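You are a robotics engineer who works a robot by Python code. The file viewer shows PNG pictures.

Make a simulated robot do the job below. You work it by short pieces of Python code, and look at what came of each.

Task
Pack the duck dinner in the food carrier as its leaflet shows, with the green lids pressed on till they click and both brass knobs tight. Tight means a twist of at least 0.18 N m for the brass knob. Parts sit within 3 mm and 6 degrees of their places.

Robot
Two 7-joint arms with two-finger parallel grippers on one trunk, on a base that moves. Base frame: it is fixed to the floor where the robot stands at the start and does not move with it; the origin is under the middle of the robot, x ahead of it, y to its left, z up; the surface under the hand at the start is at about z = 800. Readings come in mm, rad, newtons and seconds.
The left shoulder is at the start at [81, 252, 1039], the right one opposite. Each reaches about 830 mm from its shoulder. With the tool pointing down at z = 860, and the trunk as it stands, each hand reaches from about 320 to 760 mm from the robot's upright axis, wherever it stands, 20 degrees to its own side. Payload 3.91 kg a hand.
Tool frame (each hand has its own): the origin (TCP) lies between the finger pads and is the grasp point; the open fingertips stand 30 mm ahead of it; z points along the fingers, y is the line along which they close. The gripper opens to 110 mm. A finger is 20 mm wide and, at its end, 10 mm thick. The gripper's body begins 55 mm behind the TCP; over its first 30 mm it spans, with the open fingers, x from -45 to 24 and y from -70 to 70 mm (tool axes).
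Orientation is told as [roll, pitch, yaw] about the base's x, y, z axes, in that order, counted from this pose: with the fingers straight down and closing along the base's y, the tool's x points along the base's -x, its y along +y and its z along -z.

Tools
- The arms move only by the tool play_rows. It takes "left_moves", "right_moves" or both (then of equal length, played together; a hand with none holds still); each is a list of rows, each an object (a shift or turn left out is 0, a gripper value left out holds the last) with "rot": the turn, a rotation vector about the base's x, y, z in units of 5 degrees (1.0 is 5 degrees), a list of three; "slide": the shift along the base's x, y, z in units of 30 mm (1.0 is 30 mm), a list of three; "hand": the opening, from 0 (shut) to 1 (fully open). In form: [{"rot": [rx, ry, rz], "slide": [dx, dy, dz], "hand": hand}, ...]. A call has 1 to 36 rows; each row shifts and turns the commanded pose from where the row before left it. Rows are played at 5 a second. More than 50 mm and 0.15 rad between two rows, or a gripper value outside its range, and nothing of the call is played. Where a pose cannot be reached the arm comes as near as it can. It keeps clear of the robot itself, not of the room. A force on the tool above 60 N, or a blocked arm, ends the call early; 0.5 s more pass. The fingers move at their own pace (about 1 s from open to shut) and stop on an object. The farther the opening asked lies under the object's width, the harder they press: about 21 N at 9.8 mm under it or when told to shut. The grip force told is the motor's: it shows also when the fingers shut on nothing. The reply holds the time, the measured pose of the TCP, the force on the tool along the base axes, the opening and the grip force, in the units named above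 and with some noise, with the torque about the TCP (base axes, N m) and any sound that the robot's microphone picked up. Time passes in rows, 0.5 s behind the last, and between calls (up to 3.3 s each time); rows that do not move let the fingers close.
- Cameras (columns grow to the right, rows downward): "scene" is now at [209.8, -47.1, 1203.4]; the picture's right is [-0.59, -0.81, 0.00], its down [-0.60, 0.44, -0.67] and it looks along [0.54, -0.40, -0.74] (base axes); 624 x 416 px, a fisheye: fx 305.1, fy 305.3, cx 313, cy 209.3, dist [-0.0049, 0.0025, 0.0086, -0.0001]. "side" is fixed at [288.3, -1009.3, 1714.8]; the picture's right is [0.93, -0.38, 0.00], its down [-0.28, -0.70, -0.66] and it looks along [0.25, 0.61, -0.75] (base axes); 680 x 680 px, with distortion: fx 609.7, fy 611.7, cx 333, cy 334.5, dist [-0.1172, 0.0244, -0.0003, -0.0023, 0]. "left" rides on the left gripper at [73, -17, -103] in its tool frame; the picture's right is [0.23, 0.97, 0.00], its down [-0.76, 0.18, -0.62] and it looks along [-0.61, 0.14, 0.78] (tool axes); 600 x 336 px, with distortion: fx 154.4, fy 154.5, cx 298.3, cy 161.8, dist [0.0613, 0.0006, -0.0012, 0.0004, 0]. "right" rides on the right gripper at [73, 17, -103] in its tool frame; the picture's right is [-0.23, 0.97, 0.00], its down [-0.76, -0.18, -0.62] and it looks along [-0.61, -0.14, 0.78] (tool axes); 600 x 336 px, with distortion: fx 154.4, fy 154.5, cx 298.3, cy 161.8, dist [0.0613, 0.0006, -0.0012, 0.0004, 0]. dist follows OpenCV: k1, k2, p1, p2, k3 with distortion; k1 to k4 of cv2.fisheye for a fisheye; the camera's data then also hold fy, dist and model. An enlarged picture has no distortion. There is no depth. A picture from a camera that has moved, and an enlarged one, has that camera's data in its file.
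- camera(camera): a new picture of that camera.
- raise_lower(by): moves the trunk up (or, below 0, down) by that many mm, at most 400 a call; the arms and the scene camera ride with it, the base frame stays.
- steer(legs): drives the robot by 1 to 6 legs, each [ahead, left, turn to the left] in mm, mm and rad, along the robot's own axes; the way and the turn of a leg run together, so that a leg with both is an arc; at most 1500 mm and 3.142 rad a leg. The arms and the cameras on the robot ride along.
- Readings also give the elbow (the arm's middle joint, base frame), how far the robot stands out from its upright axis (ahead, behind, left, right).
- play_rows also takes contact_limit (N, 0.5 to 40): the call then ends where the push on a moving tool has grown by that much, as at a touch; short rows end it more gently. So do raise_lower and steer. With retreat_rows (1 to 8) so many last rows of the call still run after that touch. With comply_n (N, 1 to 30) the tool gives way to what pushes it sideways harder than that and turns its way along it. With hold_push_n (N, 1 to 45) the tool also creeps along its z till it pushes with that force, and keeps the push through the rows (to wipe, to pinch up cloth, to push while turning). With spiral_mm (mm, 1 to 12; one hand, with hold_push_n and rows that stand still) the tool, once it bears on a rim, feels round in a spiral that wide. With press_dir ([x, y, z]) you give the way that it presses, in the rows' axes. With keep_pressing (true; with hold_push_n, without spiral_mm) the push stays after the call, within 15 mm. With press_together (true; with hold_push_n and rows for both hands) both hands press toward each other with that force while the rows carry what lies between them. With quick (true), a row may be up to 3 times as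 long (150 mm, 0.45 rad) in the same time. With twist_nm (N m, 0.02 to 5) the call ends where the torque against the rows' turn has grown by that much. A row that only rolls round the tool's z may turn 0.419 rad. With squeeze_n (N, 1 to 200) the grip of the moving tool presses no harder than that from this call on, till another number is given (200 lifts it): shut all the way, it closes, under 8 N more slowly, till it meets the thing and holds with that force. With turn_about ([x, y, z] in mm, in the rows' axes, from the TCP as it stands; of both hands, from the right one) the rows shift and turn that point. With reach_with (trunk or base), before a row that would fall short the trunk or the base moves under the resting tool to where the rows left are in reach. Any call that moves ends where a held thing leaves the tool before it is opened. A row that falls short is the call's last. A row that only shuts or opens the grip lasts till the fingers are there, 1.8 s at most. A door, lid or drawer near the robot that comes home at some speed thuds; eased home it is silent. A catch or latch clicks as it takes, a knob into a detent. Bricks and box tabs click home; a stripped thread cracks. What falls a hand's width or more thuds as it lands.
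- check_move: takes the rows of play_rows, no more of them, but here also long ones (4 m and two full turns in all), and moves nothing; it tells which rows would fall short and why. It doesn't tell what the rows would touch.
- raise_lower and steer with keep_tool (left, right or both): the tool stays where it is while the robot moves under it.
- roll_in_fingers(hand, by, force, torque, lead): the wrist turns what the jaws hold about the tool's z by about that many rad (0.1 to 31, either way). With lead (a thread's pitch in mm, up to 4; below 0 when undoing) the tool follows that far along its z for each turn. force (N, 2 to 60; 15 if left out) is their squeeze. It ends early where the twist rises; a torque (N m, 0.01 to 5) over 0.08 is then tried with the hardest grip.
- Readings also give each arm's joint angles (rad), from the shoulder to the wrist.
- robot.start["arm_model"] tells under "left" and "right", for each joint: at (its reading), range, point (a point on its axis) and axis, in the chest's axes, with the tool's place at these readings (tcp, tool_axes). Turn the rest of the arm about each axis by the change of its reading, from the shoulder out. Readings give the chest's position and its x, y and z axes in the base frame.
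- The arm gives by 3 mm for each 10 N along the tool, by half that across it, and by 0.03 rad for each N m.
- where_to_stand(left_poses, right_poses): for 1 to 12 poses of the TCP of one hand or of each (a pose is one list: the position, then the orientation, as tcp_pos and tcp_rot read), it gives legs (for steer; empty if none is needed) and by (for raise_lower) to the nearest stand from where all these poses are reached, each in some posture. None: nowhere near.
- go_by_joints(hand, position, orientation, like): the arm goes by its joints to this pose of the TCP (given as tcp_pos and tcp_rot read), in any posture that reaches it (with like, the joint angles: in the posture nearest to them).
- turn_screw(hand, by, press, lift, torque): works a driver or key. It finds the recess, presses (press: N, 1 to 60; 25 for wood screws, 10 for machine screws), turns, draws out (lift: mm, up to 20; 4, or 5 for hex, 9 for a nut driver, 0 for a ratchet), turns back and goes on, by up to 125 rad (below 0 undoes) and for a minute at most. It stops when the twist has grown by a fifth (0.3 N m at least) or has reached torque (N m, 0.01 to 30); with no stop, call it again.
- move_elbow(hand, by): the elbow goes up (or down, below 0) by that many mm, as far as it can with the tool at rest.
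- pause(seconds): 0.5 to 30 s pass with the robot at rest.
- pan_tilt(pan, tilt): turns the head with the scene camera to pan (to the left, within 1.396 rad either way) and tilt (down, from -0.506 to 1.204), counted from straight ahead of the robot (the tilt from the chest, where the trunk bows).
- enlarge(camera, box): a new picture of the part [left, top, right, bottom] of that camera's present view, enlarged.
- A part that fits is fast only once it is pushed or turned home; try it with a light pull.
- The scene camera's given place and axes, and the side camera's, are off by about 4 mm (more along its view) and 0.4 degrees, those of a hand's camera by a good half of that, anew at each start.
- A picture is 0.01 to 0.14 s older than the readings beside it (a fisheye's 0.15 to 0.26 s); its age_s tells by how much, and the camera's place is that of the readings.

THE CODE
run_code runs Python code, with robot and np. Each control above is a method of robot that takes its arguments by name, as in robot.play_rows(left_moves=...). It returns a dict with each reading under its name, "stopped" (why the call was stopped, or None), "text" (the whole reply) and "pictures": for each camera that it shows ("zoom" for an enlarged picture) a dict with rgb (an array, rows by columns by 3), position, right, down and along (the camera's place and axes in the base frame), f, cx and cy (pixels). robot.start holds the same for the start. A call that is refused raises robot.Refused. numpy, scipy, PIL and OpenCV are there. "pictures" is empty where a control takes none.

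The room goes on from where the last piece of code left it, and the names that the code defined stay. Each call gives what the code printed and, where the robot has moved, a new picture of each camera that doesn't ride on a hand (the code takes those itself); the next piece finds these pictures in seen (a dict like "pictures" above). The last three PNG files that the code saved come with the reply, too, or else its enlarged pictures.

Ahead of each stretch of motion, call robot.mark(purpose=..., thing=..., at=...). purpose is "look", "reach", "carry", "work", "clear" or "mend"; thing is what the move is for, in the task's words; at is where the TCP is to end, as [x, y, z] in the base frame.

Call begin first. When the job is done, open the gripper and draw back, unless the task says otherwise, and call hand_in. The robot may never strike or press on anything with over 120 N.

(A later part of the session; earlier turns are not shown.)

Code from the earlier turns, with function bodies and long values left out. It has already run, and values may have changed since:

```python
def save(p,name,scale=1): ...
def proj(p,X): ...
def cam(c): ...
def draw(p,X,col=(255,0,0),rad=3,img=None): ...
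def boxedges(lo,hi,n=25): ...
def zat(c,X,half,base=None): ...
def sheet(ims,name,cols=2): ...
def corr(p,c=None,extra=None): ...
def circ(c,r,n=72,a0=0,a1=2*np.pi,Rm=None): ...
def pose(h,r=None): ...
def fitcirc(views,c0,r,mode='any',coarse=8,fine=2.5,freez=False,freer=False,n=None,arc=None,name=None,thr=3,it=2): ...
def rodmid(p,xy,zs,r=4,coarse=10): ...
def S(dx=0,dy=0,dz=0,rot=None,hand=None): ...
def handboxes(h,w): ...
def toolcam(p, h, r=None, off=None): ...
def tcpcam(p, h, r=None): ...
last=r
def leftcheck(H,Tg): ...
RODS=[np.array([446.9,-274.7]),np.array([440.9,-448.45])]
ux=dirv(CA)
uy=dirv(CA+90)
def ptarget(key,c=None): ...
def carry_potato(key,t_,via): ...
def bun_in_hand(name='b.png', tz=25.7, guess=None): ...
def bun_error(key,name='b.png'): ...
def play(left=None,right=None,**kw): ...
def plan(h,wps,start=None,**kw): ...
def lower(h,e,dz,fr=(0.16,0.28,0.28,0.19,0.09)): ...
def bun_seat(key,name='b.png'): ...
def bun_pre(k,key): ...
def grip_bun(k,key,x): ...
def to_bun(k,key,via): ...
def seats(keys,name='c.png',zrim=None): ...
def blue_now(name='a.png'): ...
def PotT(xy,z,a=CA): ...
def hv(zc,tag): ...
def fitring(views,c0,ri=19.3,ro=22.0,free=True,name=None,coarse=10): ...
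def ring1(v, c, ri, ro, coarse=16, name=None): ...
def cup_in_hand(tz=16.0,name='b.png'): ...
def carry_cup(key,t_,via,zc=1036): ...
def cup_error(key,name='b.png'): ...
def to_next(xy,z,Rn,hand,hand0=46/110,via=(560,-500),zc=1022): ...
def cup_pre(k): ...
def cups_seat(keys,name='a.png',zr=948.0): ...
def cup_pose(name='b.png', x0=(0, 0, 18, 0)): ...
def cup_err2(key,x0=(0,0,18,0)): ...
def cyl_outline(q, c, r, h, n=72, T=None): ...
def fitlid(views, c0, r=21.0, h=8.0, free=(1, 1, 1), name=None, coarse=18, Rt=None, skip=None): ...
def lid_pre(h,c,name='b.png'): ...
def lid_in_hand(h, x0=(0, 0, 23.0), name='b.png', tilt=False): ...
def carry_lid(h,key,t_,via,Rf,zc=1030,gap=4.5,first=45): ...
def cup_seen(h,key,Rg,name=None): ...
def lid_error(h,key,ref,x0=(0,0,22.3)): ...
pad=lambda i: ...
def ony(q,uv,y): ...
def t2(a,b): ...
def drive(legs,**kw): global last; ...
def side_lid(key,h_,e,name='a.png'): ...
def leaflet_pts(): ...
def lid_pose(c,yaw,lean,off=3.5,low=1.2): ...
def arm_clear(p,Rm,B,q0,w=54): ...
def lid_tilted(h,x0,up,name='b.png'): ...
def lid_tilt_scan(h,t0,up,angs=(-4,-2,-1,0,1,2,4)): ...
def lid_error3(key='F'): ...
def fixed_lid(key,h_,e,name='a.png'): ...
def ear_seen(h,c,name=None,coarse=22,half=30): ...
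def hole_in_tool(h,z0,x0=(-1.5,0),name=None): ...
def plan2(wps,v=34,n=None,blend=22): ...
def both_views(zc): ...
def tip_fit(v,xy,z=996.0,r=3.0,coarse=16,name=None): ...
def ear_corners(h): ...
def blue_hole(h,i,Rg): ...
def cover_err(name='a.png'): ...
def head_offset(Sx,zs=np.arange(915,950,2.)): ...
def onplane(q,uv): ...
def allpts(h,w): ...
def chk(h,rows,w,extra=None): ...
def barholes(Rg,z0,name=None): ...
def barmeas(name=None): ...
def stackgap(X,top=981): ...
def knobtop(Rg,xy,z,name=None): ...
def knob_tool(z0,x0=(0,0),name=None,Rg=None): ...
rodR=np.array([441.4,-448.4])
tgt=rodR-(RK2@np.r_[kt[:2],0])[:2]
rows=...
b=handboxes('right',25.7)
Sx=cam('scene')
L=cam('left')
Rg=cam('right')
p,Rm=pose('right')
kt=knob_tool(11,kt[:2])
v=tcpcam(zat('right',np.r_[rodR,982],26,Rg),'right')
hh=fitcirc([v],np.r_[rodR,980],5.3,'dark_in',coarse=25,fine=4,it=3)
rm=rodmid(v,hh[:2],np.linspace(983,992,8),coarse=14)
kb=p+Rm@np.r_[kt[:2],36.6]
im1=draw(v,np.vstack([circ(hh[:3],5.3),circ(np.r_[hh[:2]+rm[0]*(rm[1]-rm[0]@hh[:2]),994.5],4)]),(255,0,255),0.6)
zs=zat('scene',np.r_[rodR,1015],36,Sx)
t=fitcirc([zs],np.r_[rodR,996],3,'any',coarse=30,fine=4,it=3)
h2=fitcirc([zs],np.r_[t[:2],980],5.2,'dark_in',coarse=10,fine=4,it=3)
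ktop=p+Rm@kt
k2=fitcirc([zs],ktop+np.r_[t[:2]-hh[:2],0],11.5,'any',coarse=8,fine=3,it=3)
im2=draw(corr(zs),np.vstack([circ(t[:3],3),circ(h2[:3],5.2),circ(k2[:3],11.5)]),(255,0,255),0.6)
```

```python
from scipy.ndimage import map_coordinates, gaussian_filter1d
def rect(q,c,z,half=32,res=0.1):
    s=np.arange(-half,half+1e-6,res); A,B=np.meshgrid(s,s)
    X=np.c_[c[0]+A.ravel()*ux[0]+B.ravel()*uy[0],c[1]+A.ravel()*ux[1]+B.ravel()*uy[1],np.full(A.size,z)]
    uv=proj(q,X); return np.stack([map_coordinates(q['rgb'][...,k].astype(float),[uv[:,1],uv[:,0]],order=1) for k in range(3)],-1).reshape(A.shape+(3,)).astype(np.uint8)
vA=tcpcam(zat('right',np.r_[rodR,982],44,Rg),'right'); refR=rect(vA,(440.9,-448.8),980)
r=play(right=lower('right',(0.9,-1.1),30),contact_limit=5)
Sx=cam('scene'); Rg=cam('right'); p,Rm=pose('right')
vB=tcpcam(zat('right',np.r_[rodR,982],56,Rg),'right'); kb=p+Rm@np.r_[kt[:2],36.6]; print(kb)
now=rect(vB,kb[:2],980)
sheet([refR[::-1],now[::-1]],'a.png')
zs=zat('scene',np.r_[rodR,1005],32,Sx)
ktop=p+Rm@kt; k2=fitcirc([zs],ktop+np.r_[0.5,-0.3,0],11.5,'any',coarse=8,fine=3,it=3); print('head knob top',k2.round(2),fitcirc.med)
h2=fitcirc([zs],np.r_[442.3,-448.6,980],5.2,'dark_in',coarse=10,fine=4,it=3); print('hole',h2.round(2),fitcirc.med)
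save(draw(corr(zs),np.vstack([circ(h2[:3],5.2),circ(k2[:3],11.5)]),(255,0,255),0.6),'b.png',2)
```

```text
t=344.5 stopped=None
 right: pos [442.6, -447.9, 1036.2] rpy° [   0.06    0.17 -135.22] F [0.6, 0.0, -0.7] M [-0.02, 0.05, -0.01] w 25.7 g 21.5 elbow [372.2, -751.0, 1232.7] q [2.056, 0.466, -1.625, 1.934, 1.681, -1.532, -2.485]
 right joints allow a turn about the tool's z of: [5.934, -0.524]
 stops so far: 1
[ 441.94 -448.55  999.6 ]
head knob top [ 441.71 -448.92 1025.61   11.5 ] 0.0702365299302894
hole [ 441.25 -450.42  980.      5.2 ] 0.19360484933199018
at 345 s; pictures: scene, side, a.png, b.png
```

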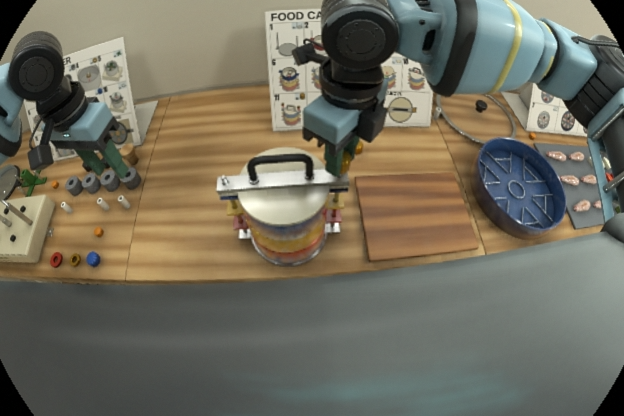

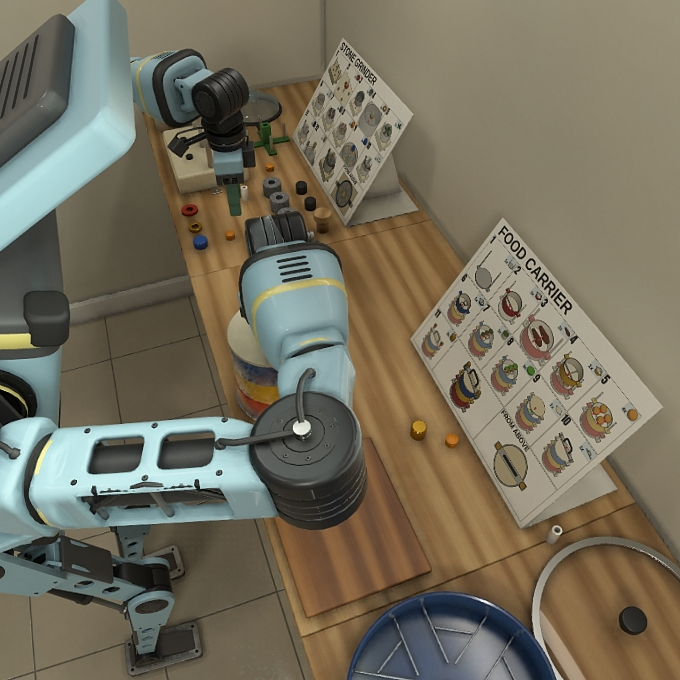

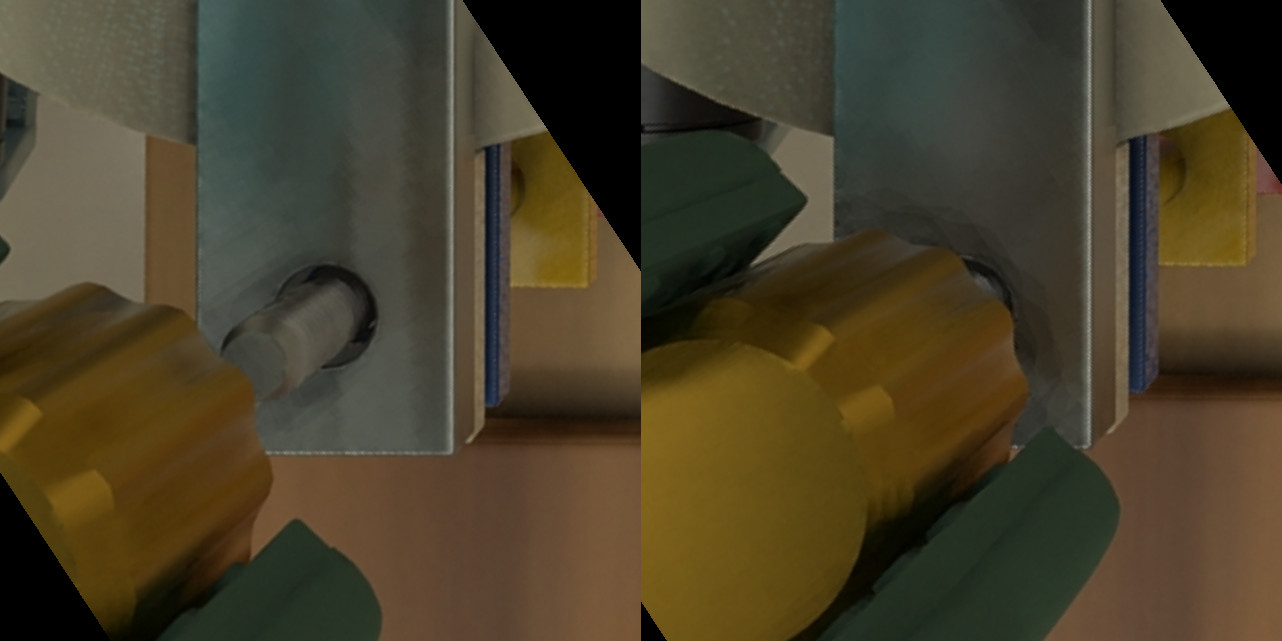

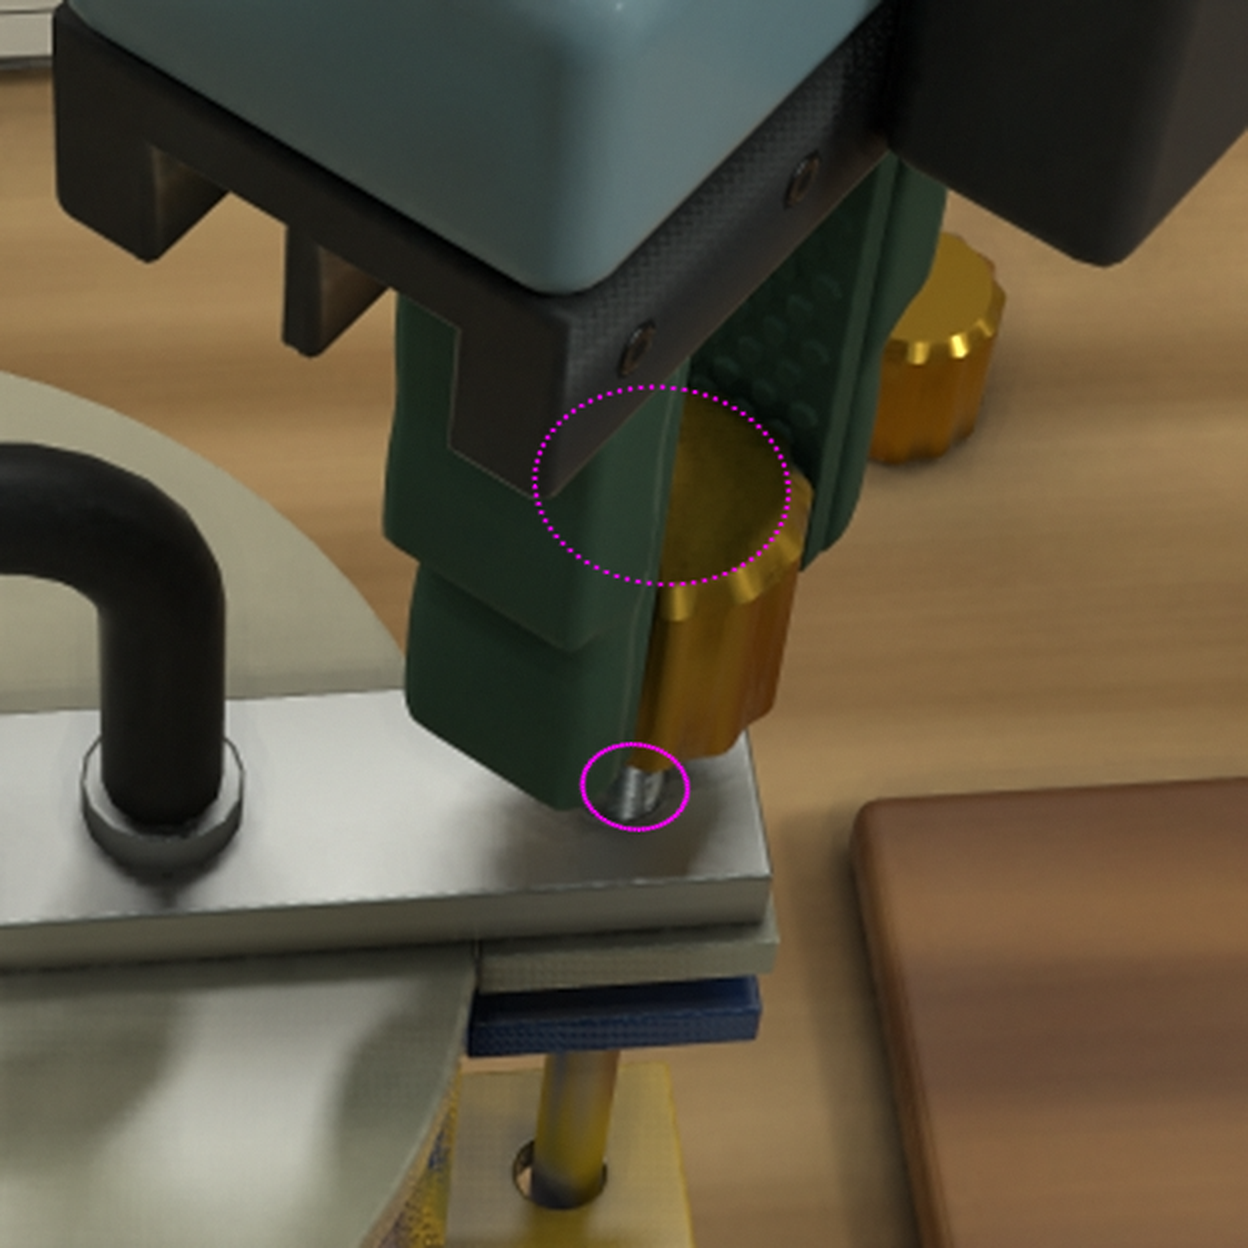

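```python
r=play(right=[S(dz=-2)]*10,contact_limit=3)
Sx=cam('scene'); Rg=cam('right'); p,Rm=pose('right')
kt2=knob_tool(10.6,kt[:2]); print('knob bottom',p+Rm@np.r_[kt2[:2],kt2[2]+25.6])
save(zat('scene',np.r_[rodR,1000],32,Sx),'a.png'); save(zat('right',np.r_[rodR,995],56,Rg),'b.png',2)
```

```text
t=345.6 stopped=stopped in row 3 (right hand): the force on the tool changed by as much as was asked; the commanded pose now lies on the row's line, as far along as the tool got
 right: pos [443.2, -447.9, 1033.5] rpy° [   0.17    0.17 -135.22] F [0.6, -0.4, -0.6] M [-0.02, 0.03, -0.02] w 25.7 g 21.2 elbow [368.5, -747.1, 1231.8] q [2.053, 0.463, -1.625, 1.93, 1.676, -1.532, -2.484]
 right joints allow a turn about the tool's z of: [5.934, -0.524]
 stops so far: 1
 stopped in row 3 (right hand): the force on the tool changed by as much as was asked; the commanded pose now lies on the row's line, as far along as the tool got
knob top in tool [-1.1  -0.04 10.7 ] raw [-1.03 -0.03 10.6  11.49] 0.01
knob bottom [ 442.55 -448.64  997.19]
at 346 s; pictures: scene, side, a.png, b.png
```

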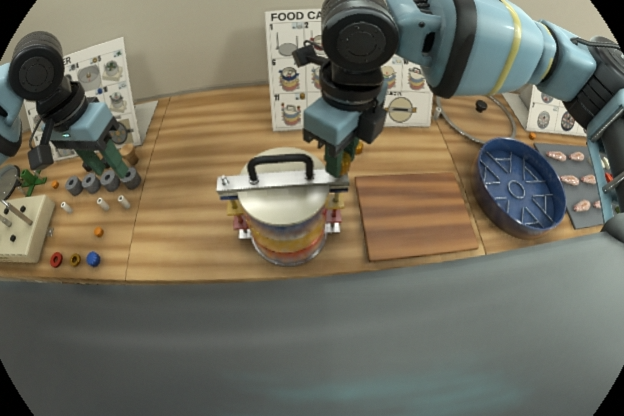

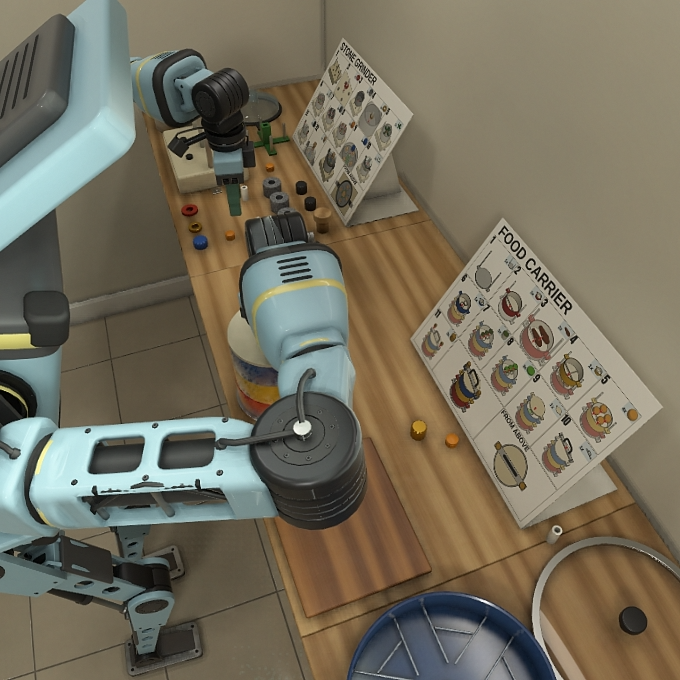

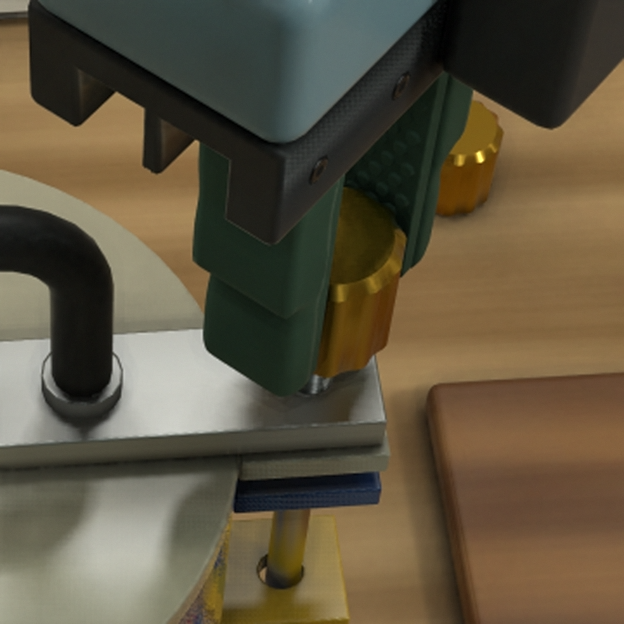

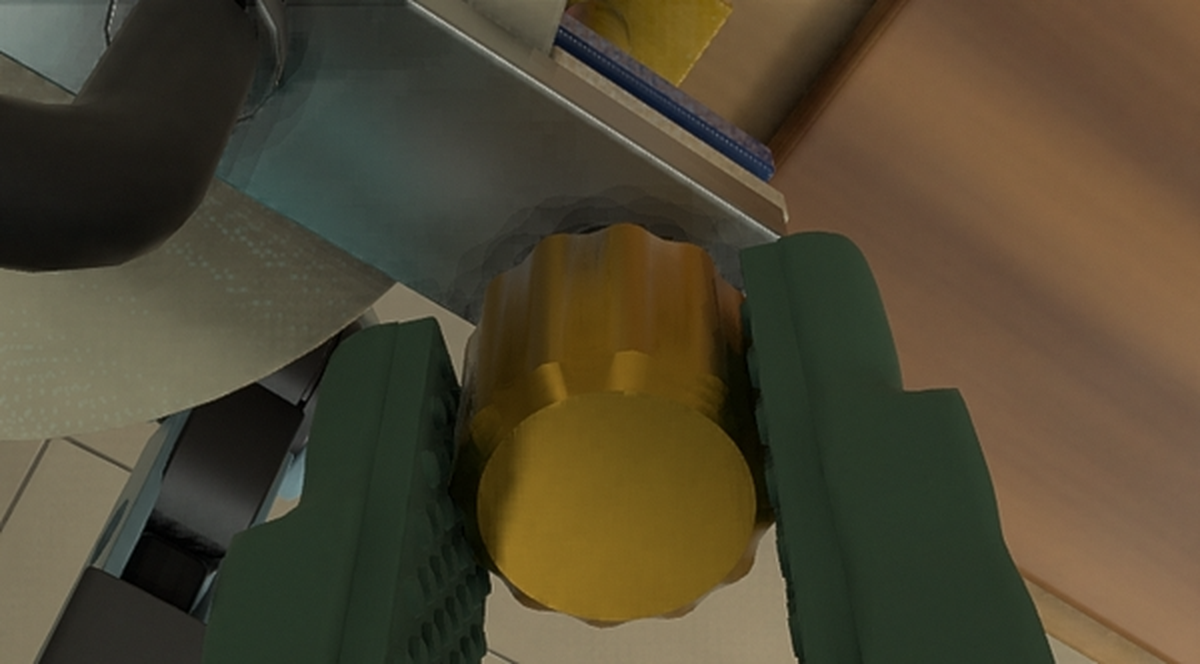

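```python
def edges_of(im,rows_=(20,120),cols_=None):
    g=gaussian_filter1d(im[::-1].astype(float)[rows_[0]:rows_[1]].mean(0),1.0,axis=0); d=np.linalg.norm(np.gradient(g,axis=0),axis=1)
    return [(lo+np.argmax(d[lo:hi]))*0.1-32 for lo,hi in ((165,225),(425,475))]
vB=tcpcam(zat('right',np.r_[rodR,982],56,Rg),'right'); kb=p+Rm@np.r_[kt[:2],36.4]
now=rect(vB,kb[:2],980); print(edges_of(refR),edges_of(now))
sheet([refR[::-1],now[::-1]],'a.png')
zs2=zat('scene',np.r_[rodR,1005],32,Sx)
ktop=p+Rm@kt; k2=fitcirc([zs2],ktop+np.r_[-0.5,-0.3,0],11.5,'any',coarse=8,fine=3,it=3); print('head knob top',k2.round(2),fitcirc.med)
hb=rect(corr(zs2),(442.2,-449.1),980)
save(hb[::-1],'b.png')
print(last['text'])
```

```text
[np.float64(-12.2), np.float64(13.300000000000004)] [np.float64(-12.399999999999999), np.float64(13.0)]
head knob top [ 441.89 -449.16 1022.91   11.5 ] 0.04862468347032678
time_s: 345.6
left_tcp_pos: [470.1, -85.4, 1050.7]
left_tcp_rot: [-0.004, 0.0, -0.265]
left_contact_force: [0.3, 0.2, 0.4]
left_moment: [-0.03, 0.01, 0.0]
left_width: 42.9
left_grip_force: 0.0
left_joint angles: [1.92, 1.047, -1.421, 2.005, 1.634, -1.703, 0.721]
left_elbow: [277.7, 152.5, 1196.7]
right_tcp_pos: [443.2, -447.9, 1033.5]
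right_tcp_rot: [0.003, 0.003, -2.36]
right_contact_force: [0.6, -0.4, -0.6]
right_moment: [-0.02, 0.03, -0.02]
right_width: 25.7
right_grip_force: 21.2
right_joint angles: [2.053, 0.463, -1.625, 1.93, 1.676, -1.532, -2.484]
right_elbow: [368.5, -747.1, 1231.8]
right joints allow a turn about the tool's z of: [5.934, -0.524]
trunk travel left (down, up): [-452.0, 62.0]
robot x, y, heading: [23.2, -368.9, -0.021]
stands out: [507.0, 280.0, 595.0, 433.0]
chest position: [52.9, -366.4, 1200.3]
chest axes: [[0.9376, -0.0228, -0.347], [0.0244, 0.9997, 0.0], [0.3469, -0.0085, 0.9379]]
head pan, tilt: [-0.101, 1.051]
stops so far: 1
stopped in row 3 (right hand): the force on the tool changed by as much as was asked; the commanded pose now lies on the row's line, as far along as the tool got
at 346 s; pictures: a.png, b.png
```

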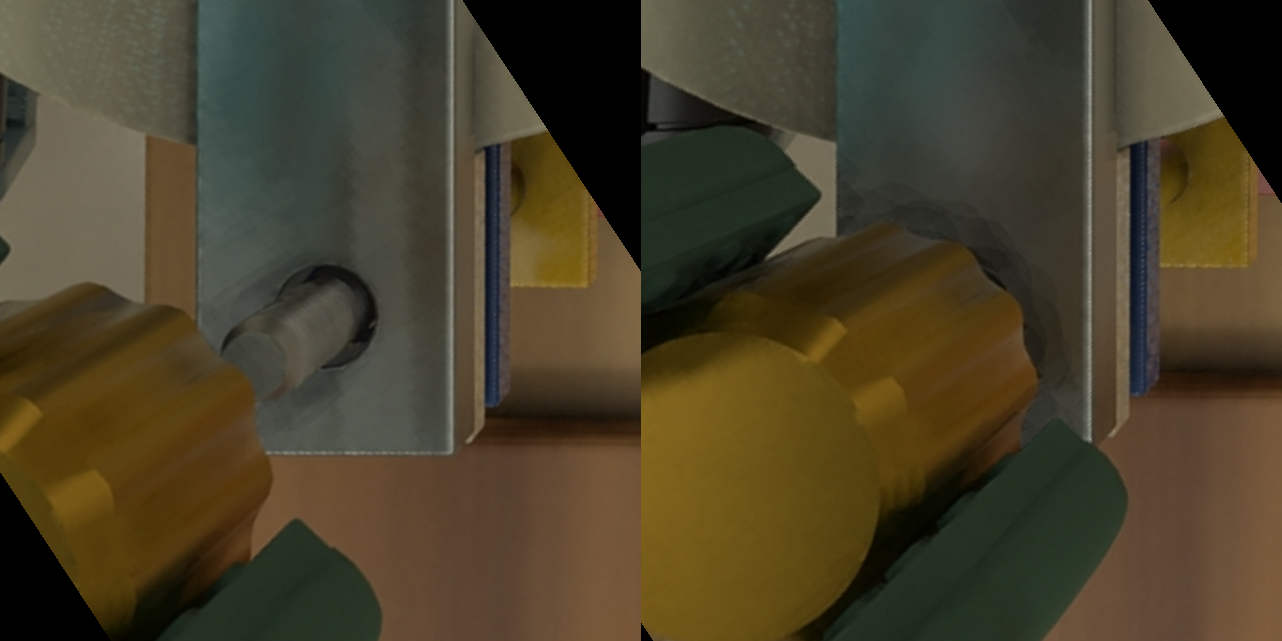

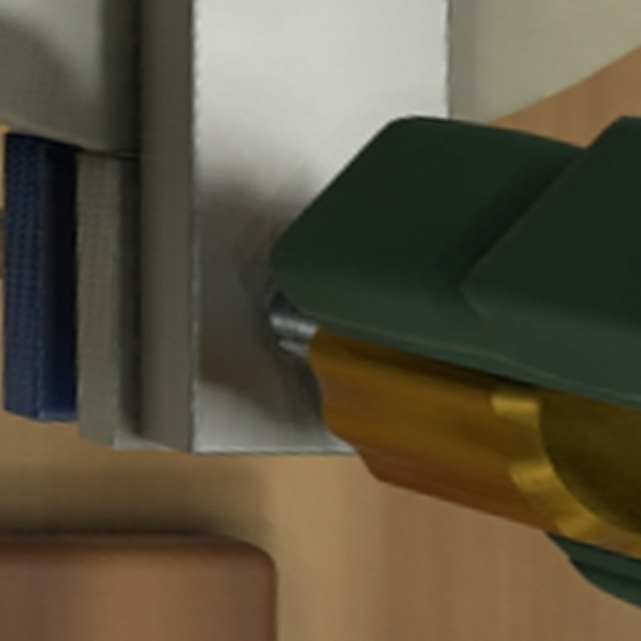

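```python
r=play(right=[S(dz=-2)]*9,contact_limit=6)
Sx=cam('scene'); Rg=cam('right'); p,Rm=pose('right')
kt2=knob_tool(10.6,kt[:2]); print('knob bottom',p+Rm@np.r_[kt2[:2],kt2[2]+25.6])
save(zat('scene',np.r_[rodR,1000],32,Sx),'a.png'); save(zat('right',np.r_[rodR,995],56,Rg),'b.png',2)
```

```text
t=347.9 stopped=stopped in row 9 (right hand): the force on the tool changed by as much as was asked; the commanded pose now lies on the row's line, as far along as the tool got
 right: pos [442.0, -448.3, 1020.3] rpy° [  -0.06    0.   -135.1 ] F [-2.0, 0.0, 0.3] M [0.01, 0.01, -0.04] w 25.9 g 21.2 elbow [373.3, -748.8, 1223.1] q [2.028, 0.461, -1.635, 1.929, 1.651, -1.52, -2.487]
 right joints allow a turn about the tool's z of: [5.934, -0.524]
 stops so far: 1
 stopped in row 9 (right hand): the force on the tool changed by as much as was asked; the commanded pose now lies on the row's line, as far along as the tool got
knob top in tool [-1.16 -0.01 10.62] raw [-1.15 -0.01 10.6  11.5 ] 0.02
knob bottom [ 441.14 -449.09  984.08]
at 348 s; pictures: scene, side, a.png, b.png
```

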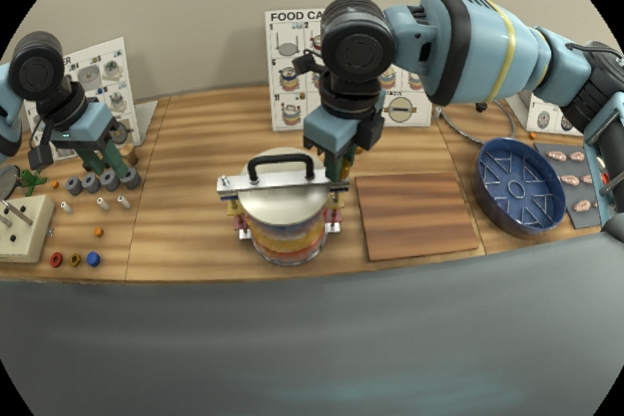

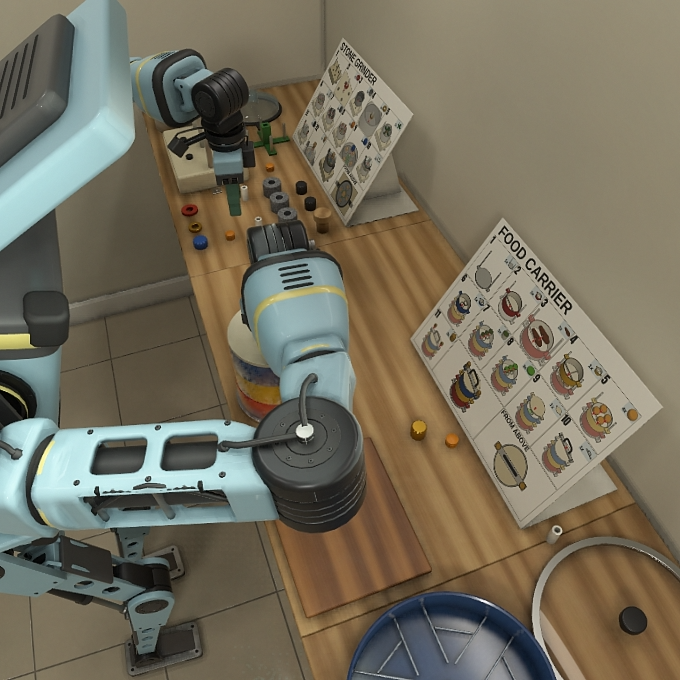

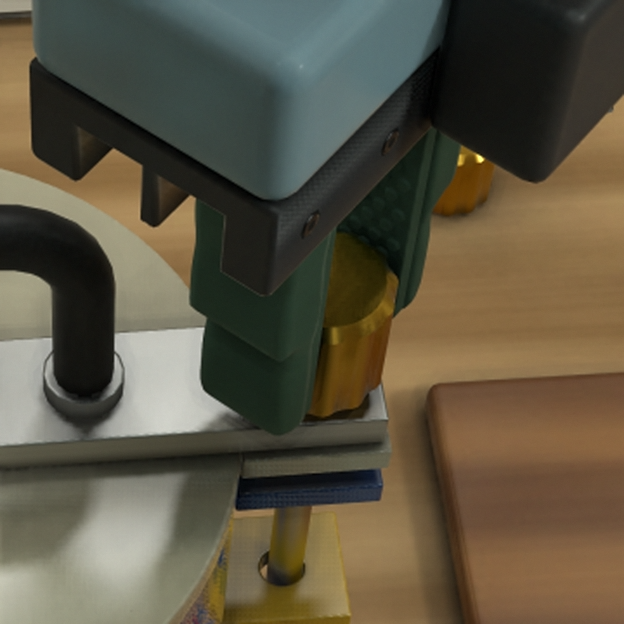

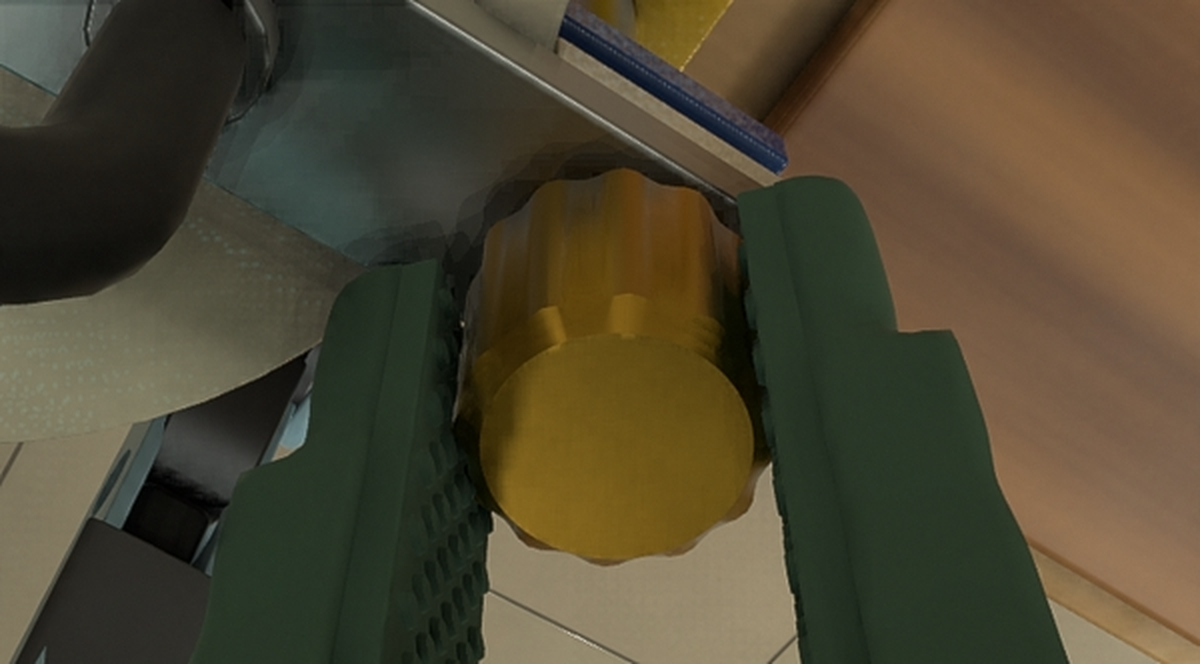

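```python
def barstate(name=None,Sx=None):
    Sx=Sx or cam('scene'); out=[]
    z_=zat('scene',np.r_[RODS[0][:2],990],26,Sx)
    t=fitcirc([z_],np.r_[447.9,-274.7,996],3,'any',coarse=20,fine=4,it=3); h_=fitcirc([z_],np.r_[t[:2],980],5.2,'dark_in',coarse=10,fine=4,it=3)
    print('left tip',t.round(2),'hole-tip',(h_-t)[:2].round(2)); return z_
z0_=barstate(Sx=Sx)
robot.mark(purpose='work',thing='brass knob',at=[p[0],p[1],1016])
ang=[4,8]+[10]*29+[8,5]; print(sum(ang))
rows=[S(rot=[0,0,-a]) for a in ang]
ta=(Rm@np.r_[kt2[:2],0]).tolist()
try:
    r=play(right=rows,hold_push_n=4,twist_nm=0.15,turn_about=ta)
    Sx=cam('scene'); Rg=cam('right'); p,Rm=pose('right')
    kt3=knob_tool(10.6,kt[:2]); print('knob bottom',p+Rm@np.r_[kt3[:2],kt3[2]+25.6])
    sheet([barstate(Sx=Sx),zat('scene',np.r_[rodR,1000],32,Sx)],'a.png'); save(zat('right',np.r_[rodR,995],56,Rg),'b.png',2)
except robot.Refused as e: print('refused',e)
```

```text
left tip [ 447.22 -274.79  996.      3.  ] hole-tip [-0.14  0.07]
315
t=354.9 stopped=None
 right: pos [442.4, -447.7, 1022.0] rpy° [  0.     0.52 -89.95] F [-2.0, -1.2, 1.8] M [-0.01, 0.0, 0.02] w 25.9 g 21.6 elbow [373.5, -751.6, 1208.1] q [1.974, 0.466, -1.58, 1.934, 1.62, -1.56, 3.011]
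 right joints allow a turn about the tool's z of: [0.0, -5.934]
 stops so far: 1
knob top in tool [-1.04 -0.02 10.39] raw [-1.18 -0.05 10.6  11.52] 0.02
knob bottom [ 442.38 -448.42  986.  ]
left tip [ 447.51 -275.02  996.      3.  ] hole-tip [-0.03  0.08]
at 355 s; pictures: scene, side, a.png, b.png
```

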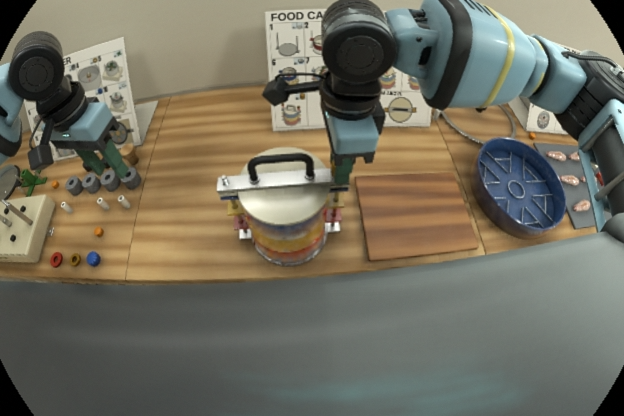

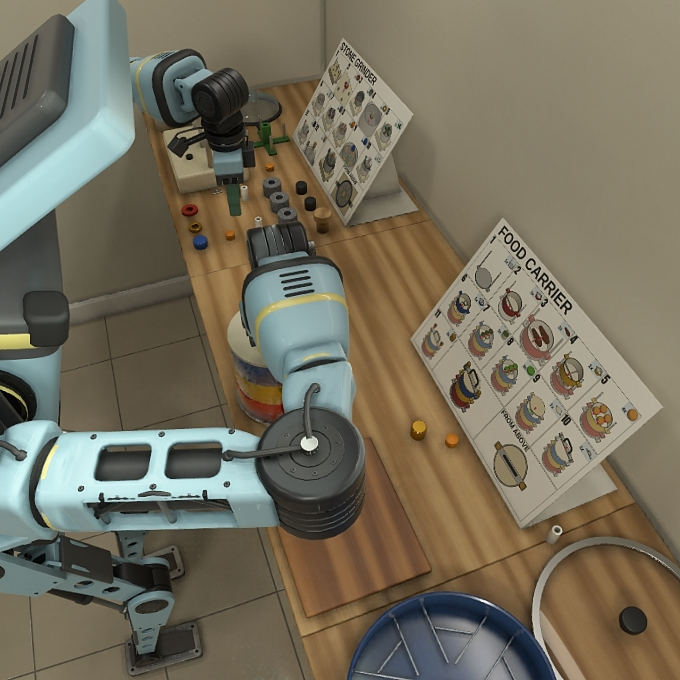

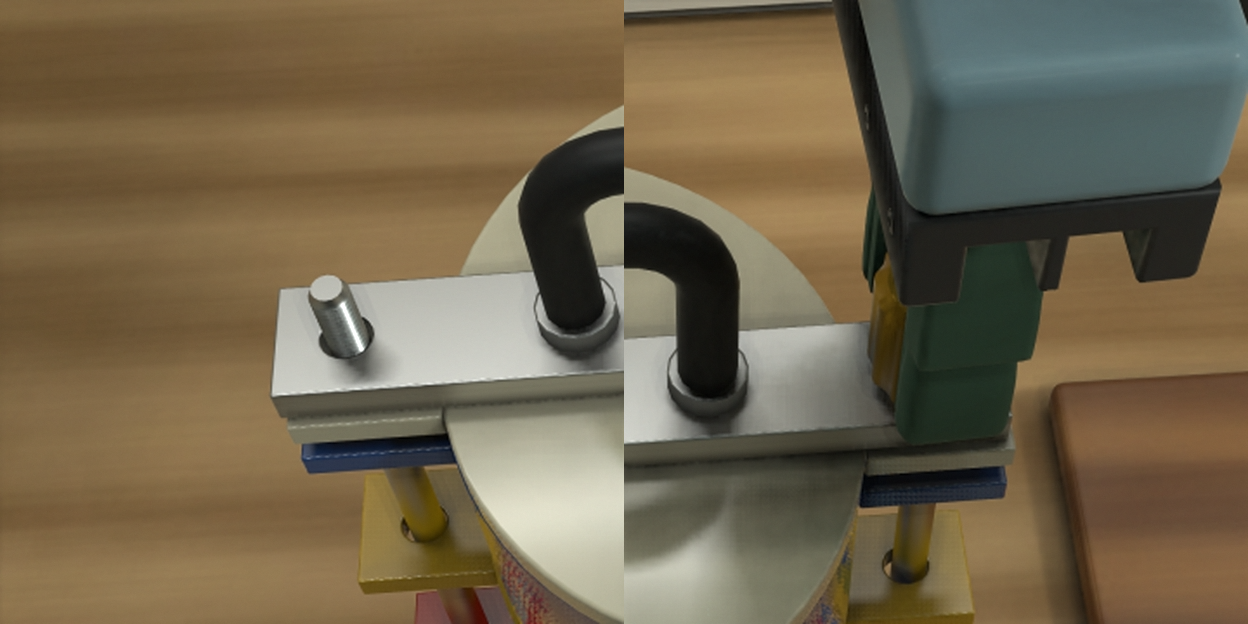

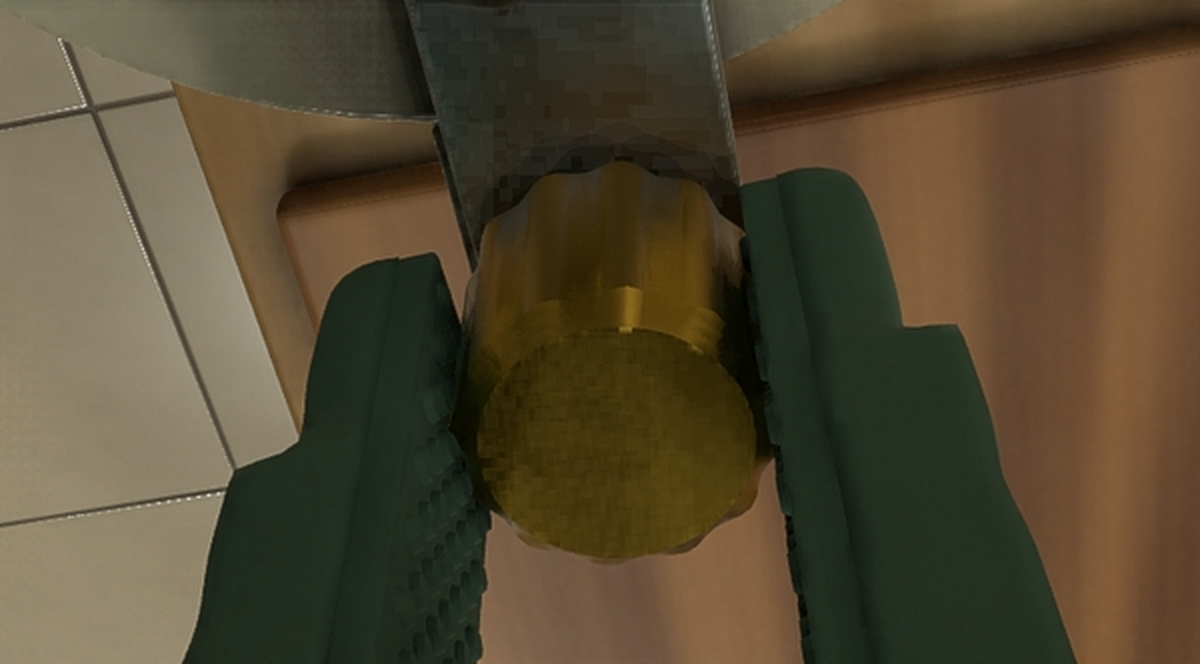

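```python
def knobgap(rod,name=None):
    Rg=cam('right'); p,Rm=pose('right'); k=knob_tool(10.5,kt[:2],Rg=Rg); kw=p+Rm@k
    B=tcpcam(Rg,'right'); res=[]
    # the cover's rim in several enlarged parts of the same view
    views=[]
    C=circ([443.6,-362.4,972],71.75,24); uv=proj(B,C)
    for X,(u,v_) in zip(C,uv):
        if 40<u<560 and 20<v_<175 and (X-B['position'])@B['along']>30: views.append(tcpcam(zat('right',X,40,Rg),'right'))
    print(len(views))
    x=fitcirc(views,[443.6,-362.4,972],71.75,'any',coarse=0,fine=14,it=1,freer=True,n=360)
    x=fitcirc(views,x[:3],x[3],'any',coarse=0,fine=4,it=2,freer=True,n=360,name=name)
    o=B['position']; c=o+(x[:3]-o)*71.75/x[3]
    print('cover',x.round(2),round(fitcirc.med,2),'-> top at',c.round(2),'knob top over cover',(kw[2]-c[2]).round(2),'knob to centre',np.linalg.norm((kw-c)[:2]).round(2))
    return Rg
Rg=knobgap(rodR,'a.png'); save(Rg,'b.png',2)
```

```text
knob top in tool [-1.02 -0.01 10.35] raw [-1.12 -0.03 10.5  11.52] 0.03
12
cover [ 444.12 -362.21  972.     72.99] 0.05 -> top at [ 444.35 -362.39  974.62] knob top over cover 37.02 knob to centre 86.26
at 355 s; pictures: a.png, b.png
```

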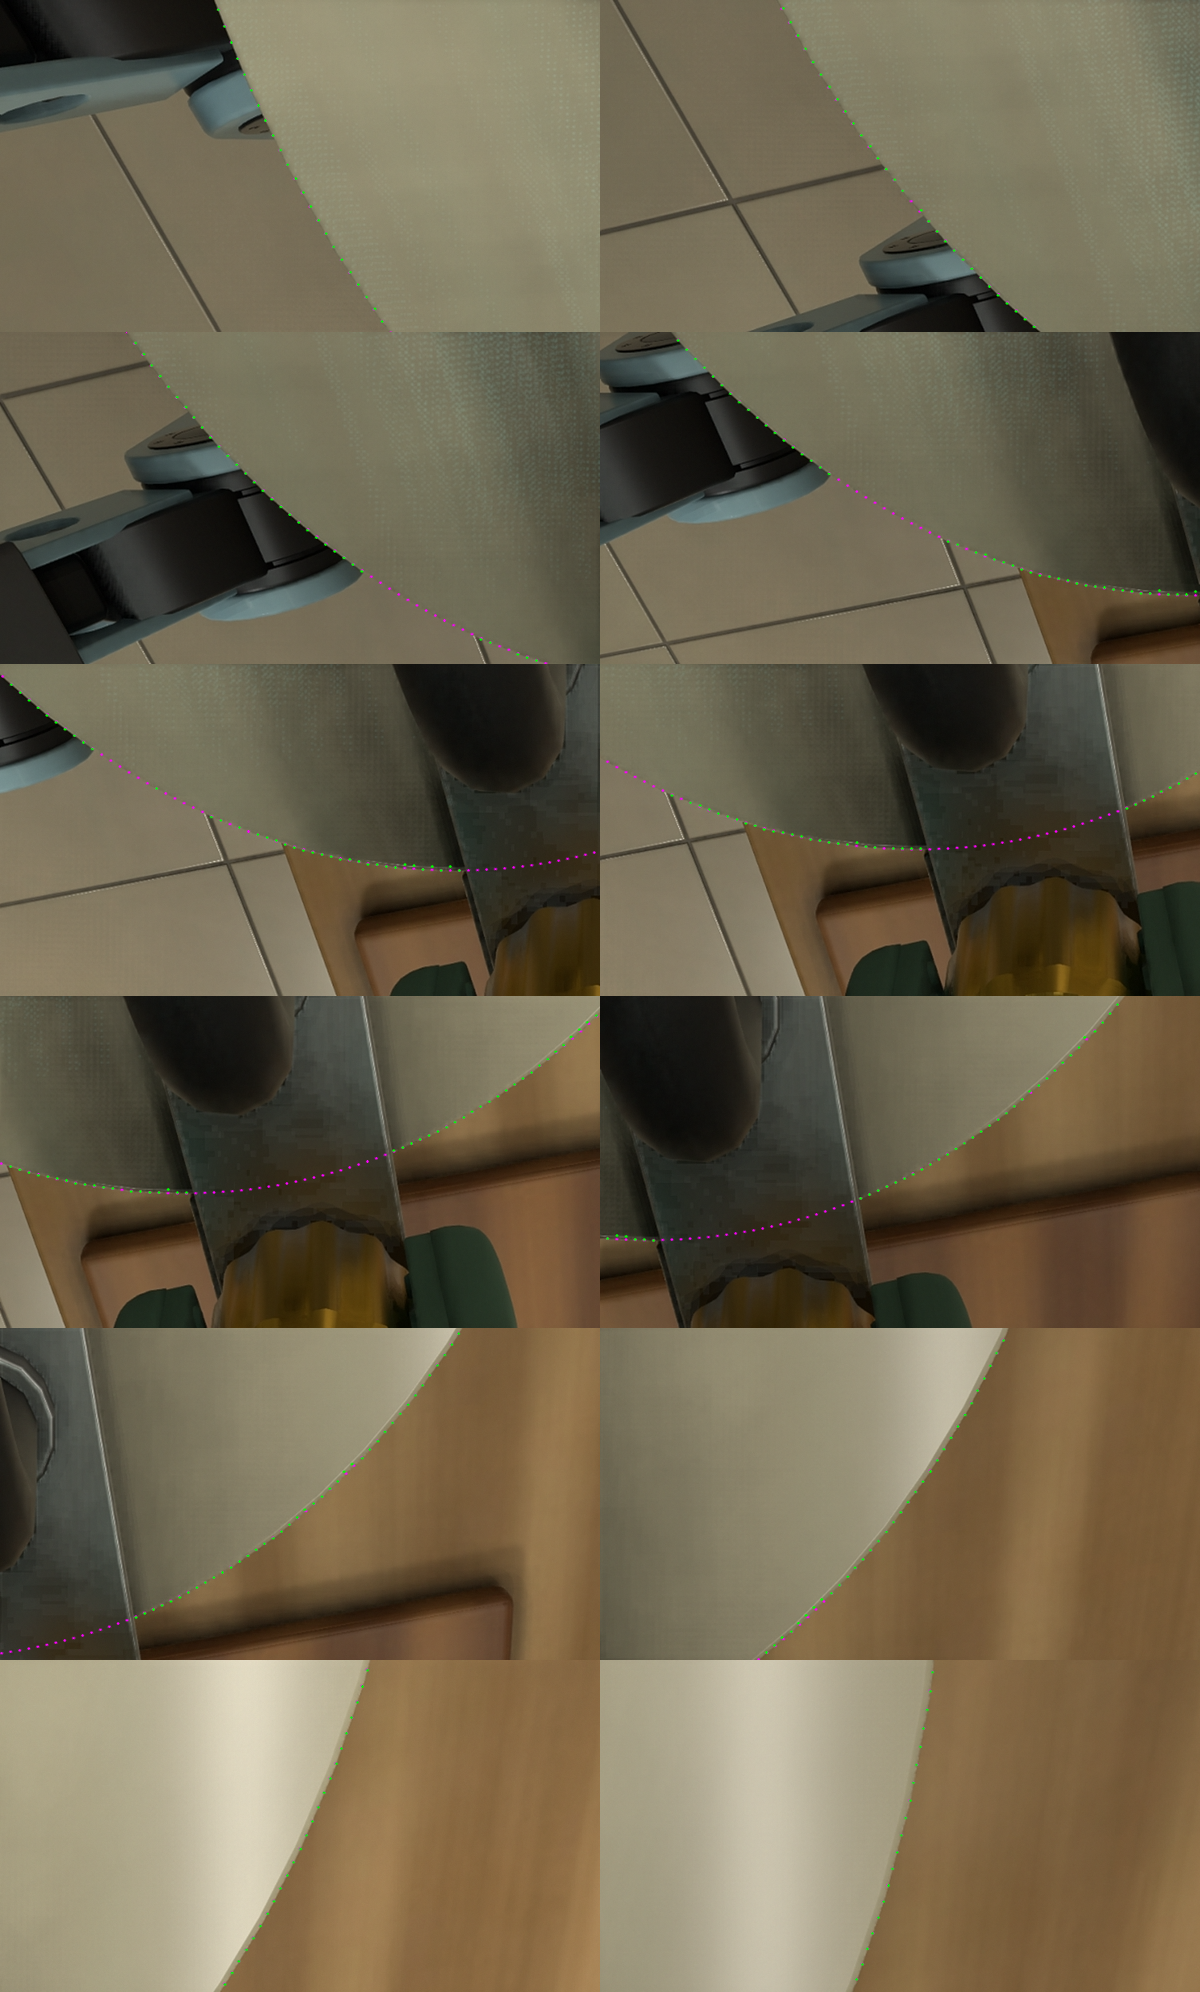

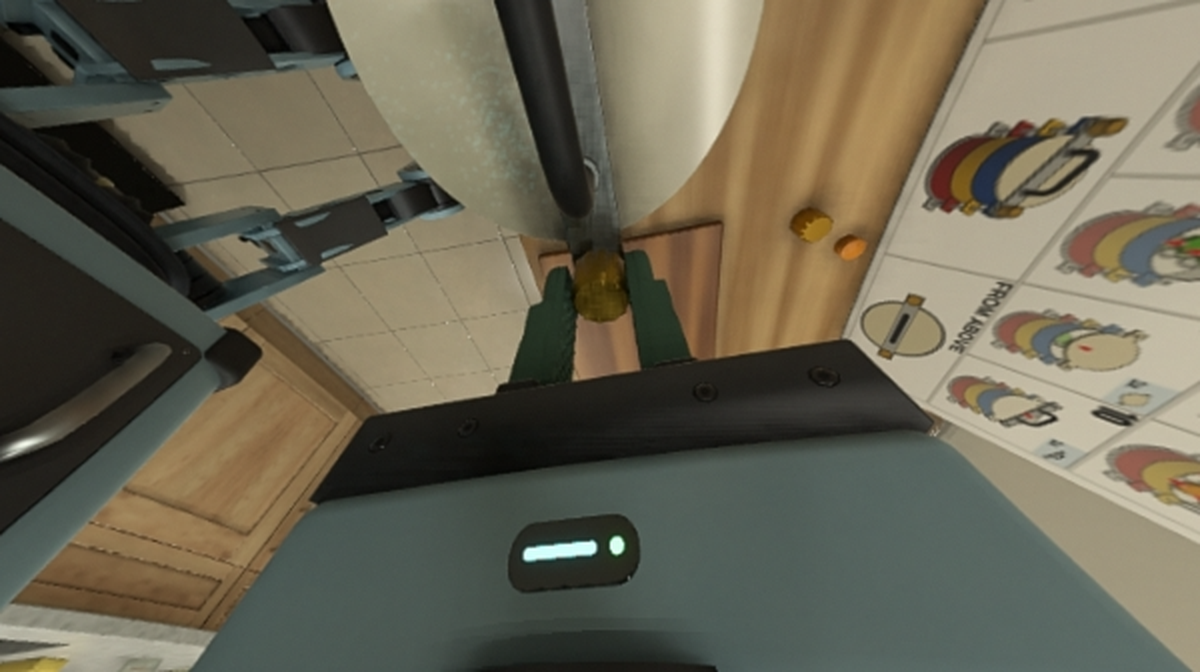

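```python
back=[10,20]+[23.5]*11+[18,8.5]; print(sum(back))
rows=[S(hand=0.31)]+[S(rot=[0,0,a]) for a in back]
rows[1]['slide']=[-0.15/30,-0.6/30,0.3/30]; rows[2]['slide']=[-0.15/30,-0.6/30,0.3/30]
r=play(right=rows)
Sx=cam('scene'); Rg=cam('right'); p,Rm=pose('right')
kt3=knob_tool(10.6,(0,0)); print('knob top',p+Rm@kt3)
zs=zat('scene',np.r_[rodR,1000],32,Sx)
k2=fitcirc([zs],np.r_[441.7,-449.1,1009],11.5,'any',coarse=12,fine=3,it=3); print('head knob top',k2.round(2),fitcirc.med)
save(zs,'a.png'); save(zat('right',np.r_[rodR,995],56,Rg),'b.png',2); z0_=barstate(Sx=Sx)
```

```text
315.0
t=359.1 stopped=None
 right: pos [443.4, -449.4, 1018.5] rpy° [   0.23    0.17 -135.05] F [-0.1, -0.3, 0.6] M [-0.01, -0.02, 0.01] w 33.7 g 0.1 elbow [372.7, -750.5, 1202.8] q [1.953, 0.466, -1.553, 1.936, 1.597, -1.588, -2.484]
 right joints allow a turn about the tool's z of: [5.411, -0.524]
 stops so far: 1
knob top in tool [-0.55 -1.1   9.22] raw [-1.48 -1.3  10.6  11.64] 0.02
knob top [ 442.28 -449.01 1009.28]
head knob top [ 442.29 -449.39 1009.     11.5 ] 0.03391321813652759
left tip [ 447.31 -274.85  996.      3.  ] hole-tip [-0.09  0.09]
at 359 s; pictures: scene, side, a.png, b.png
```

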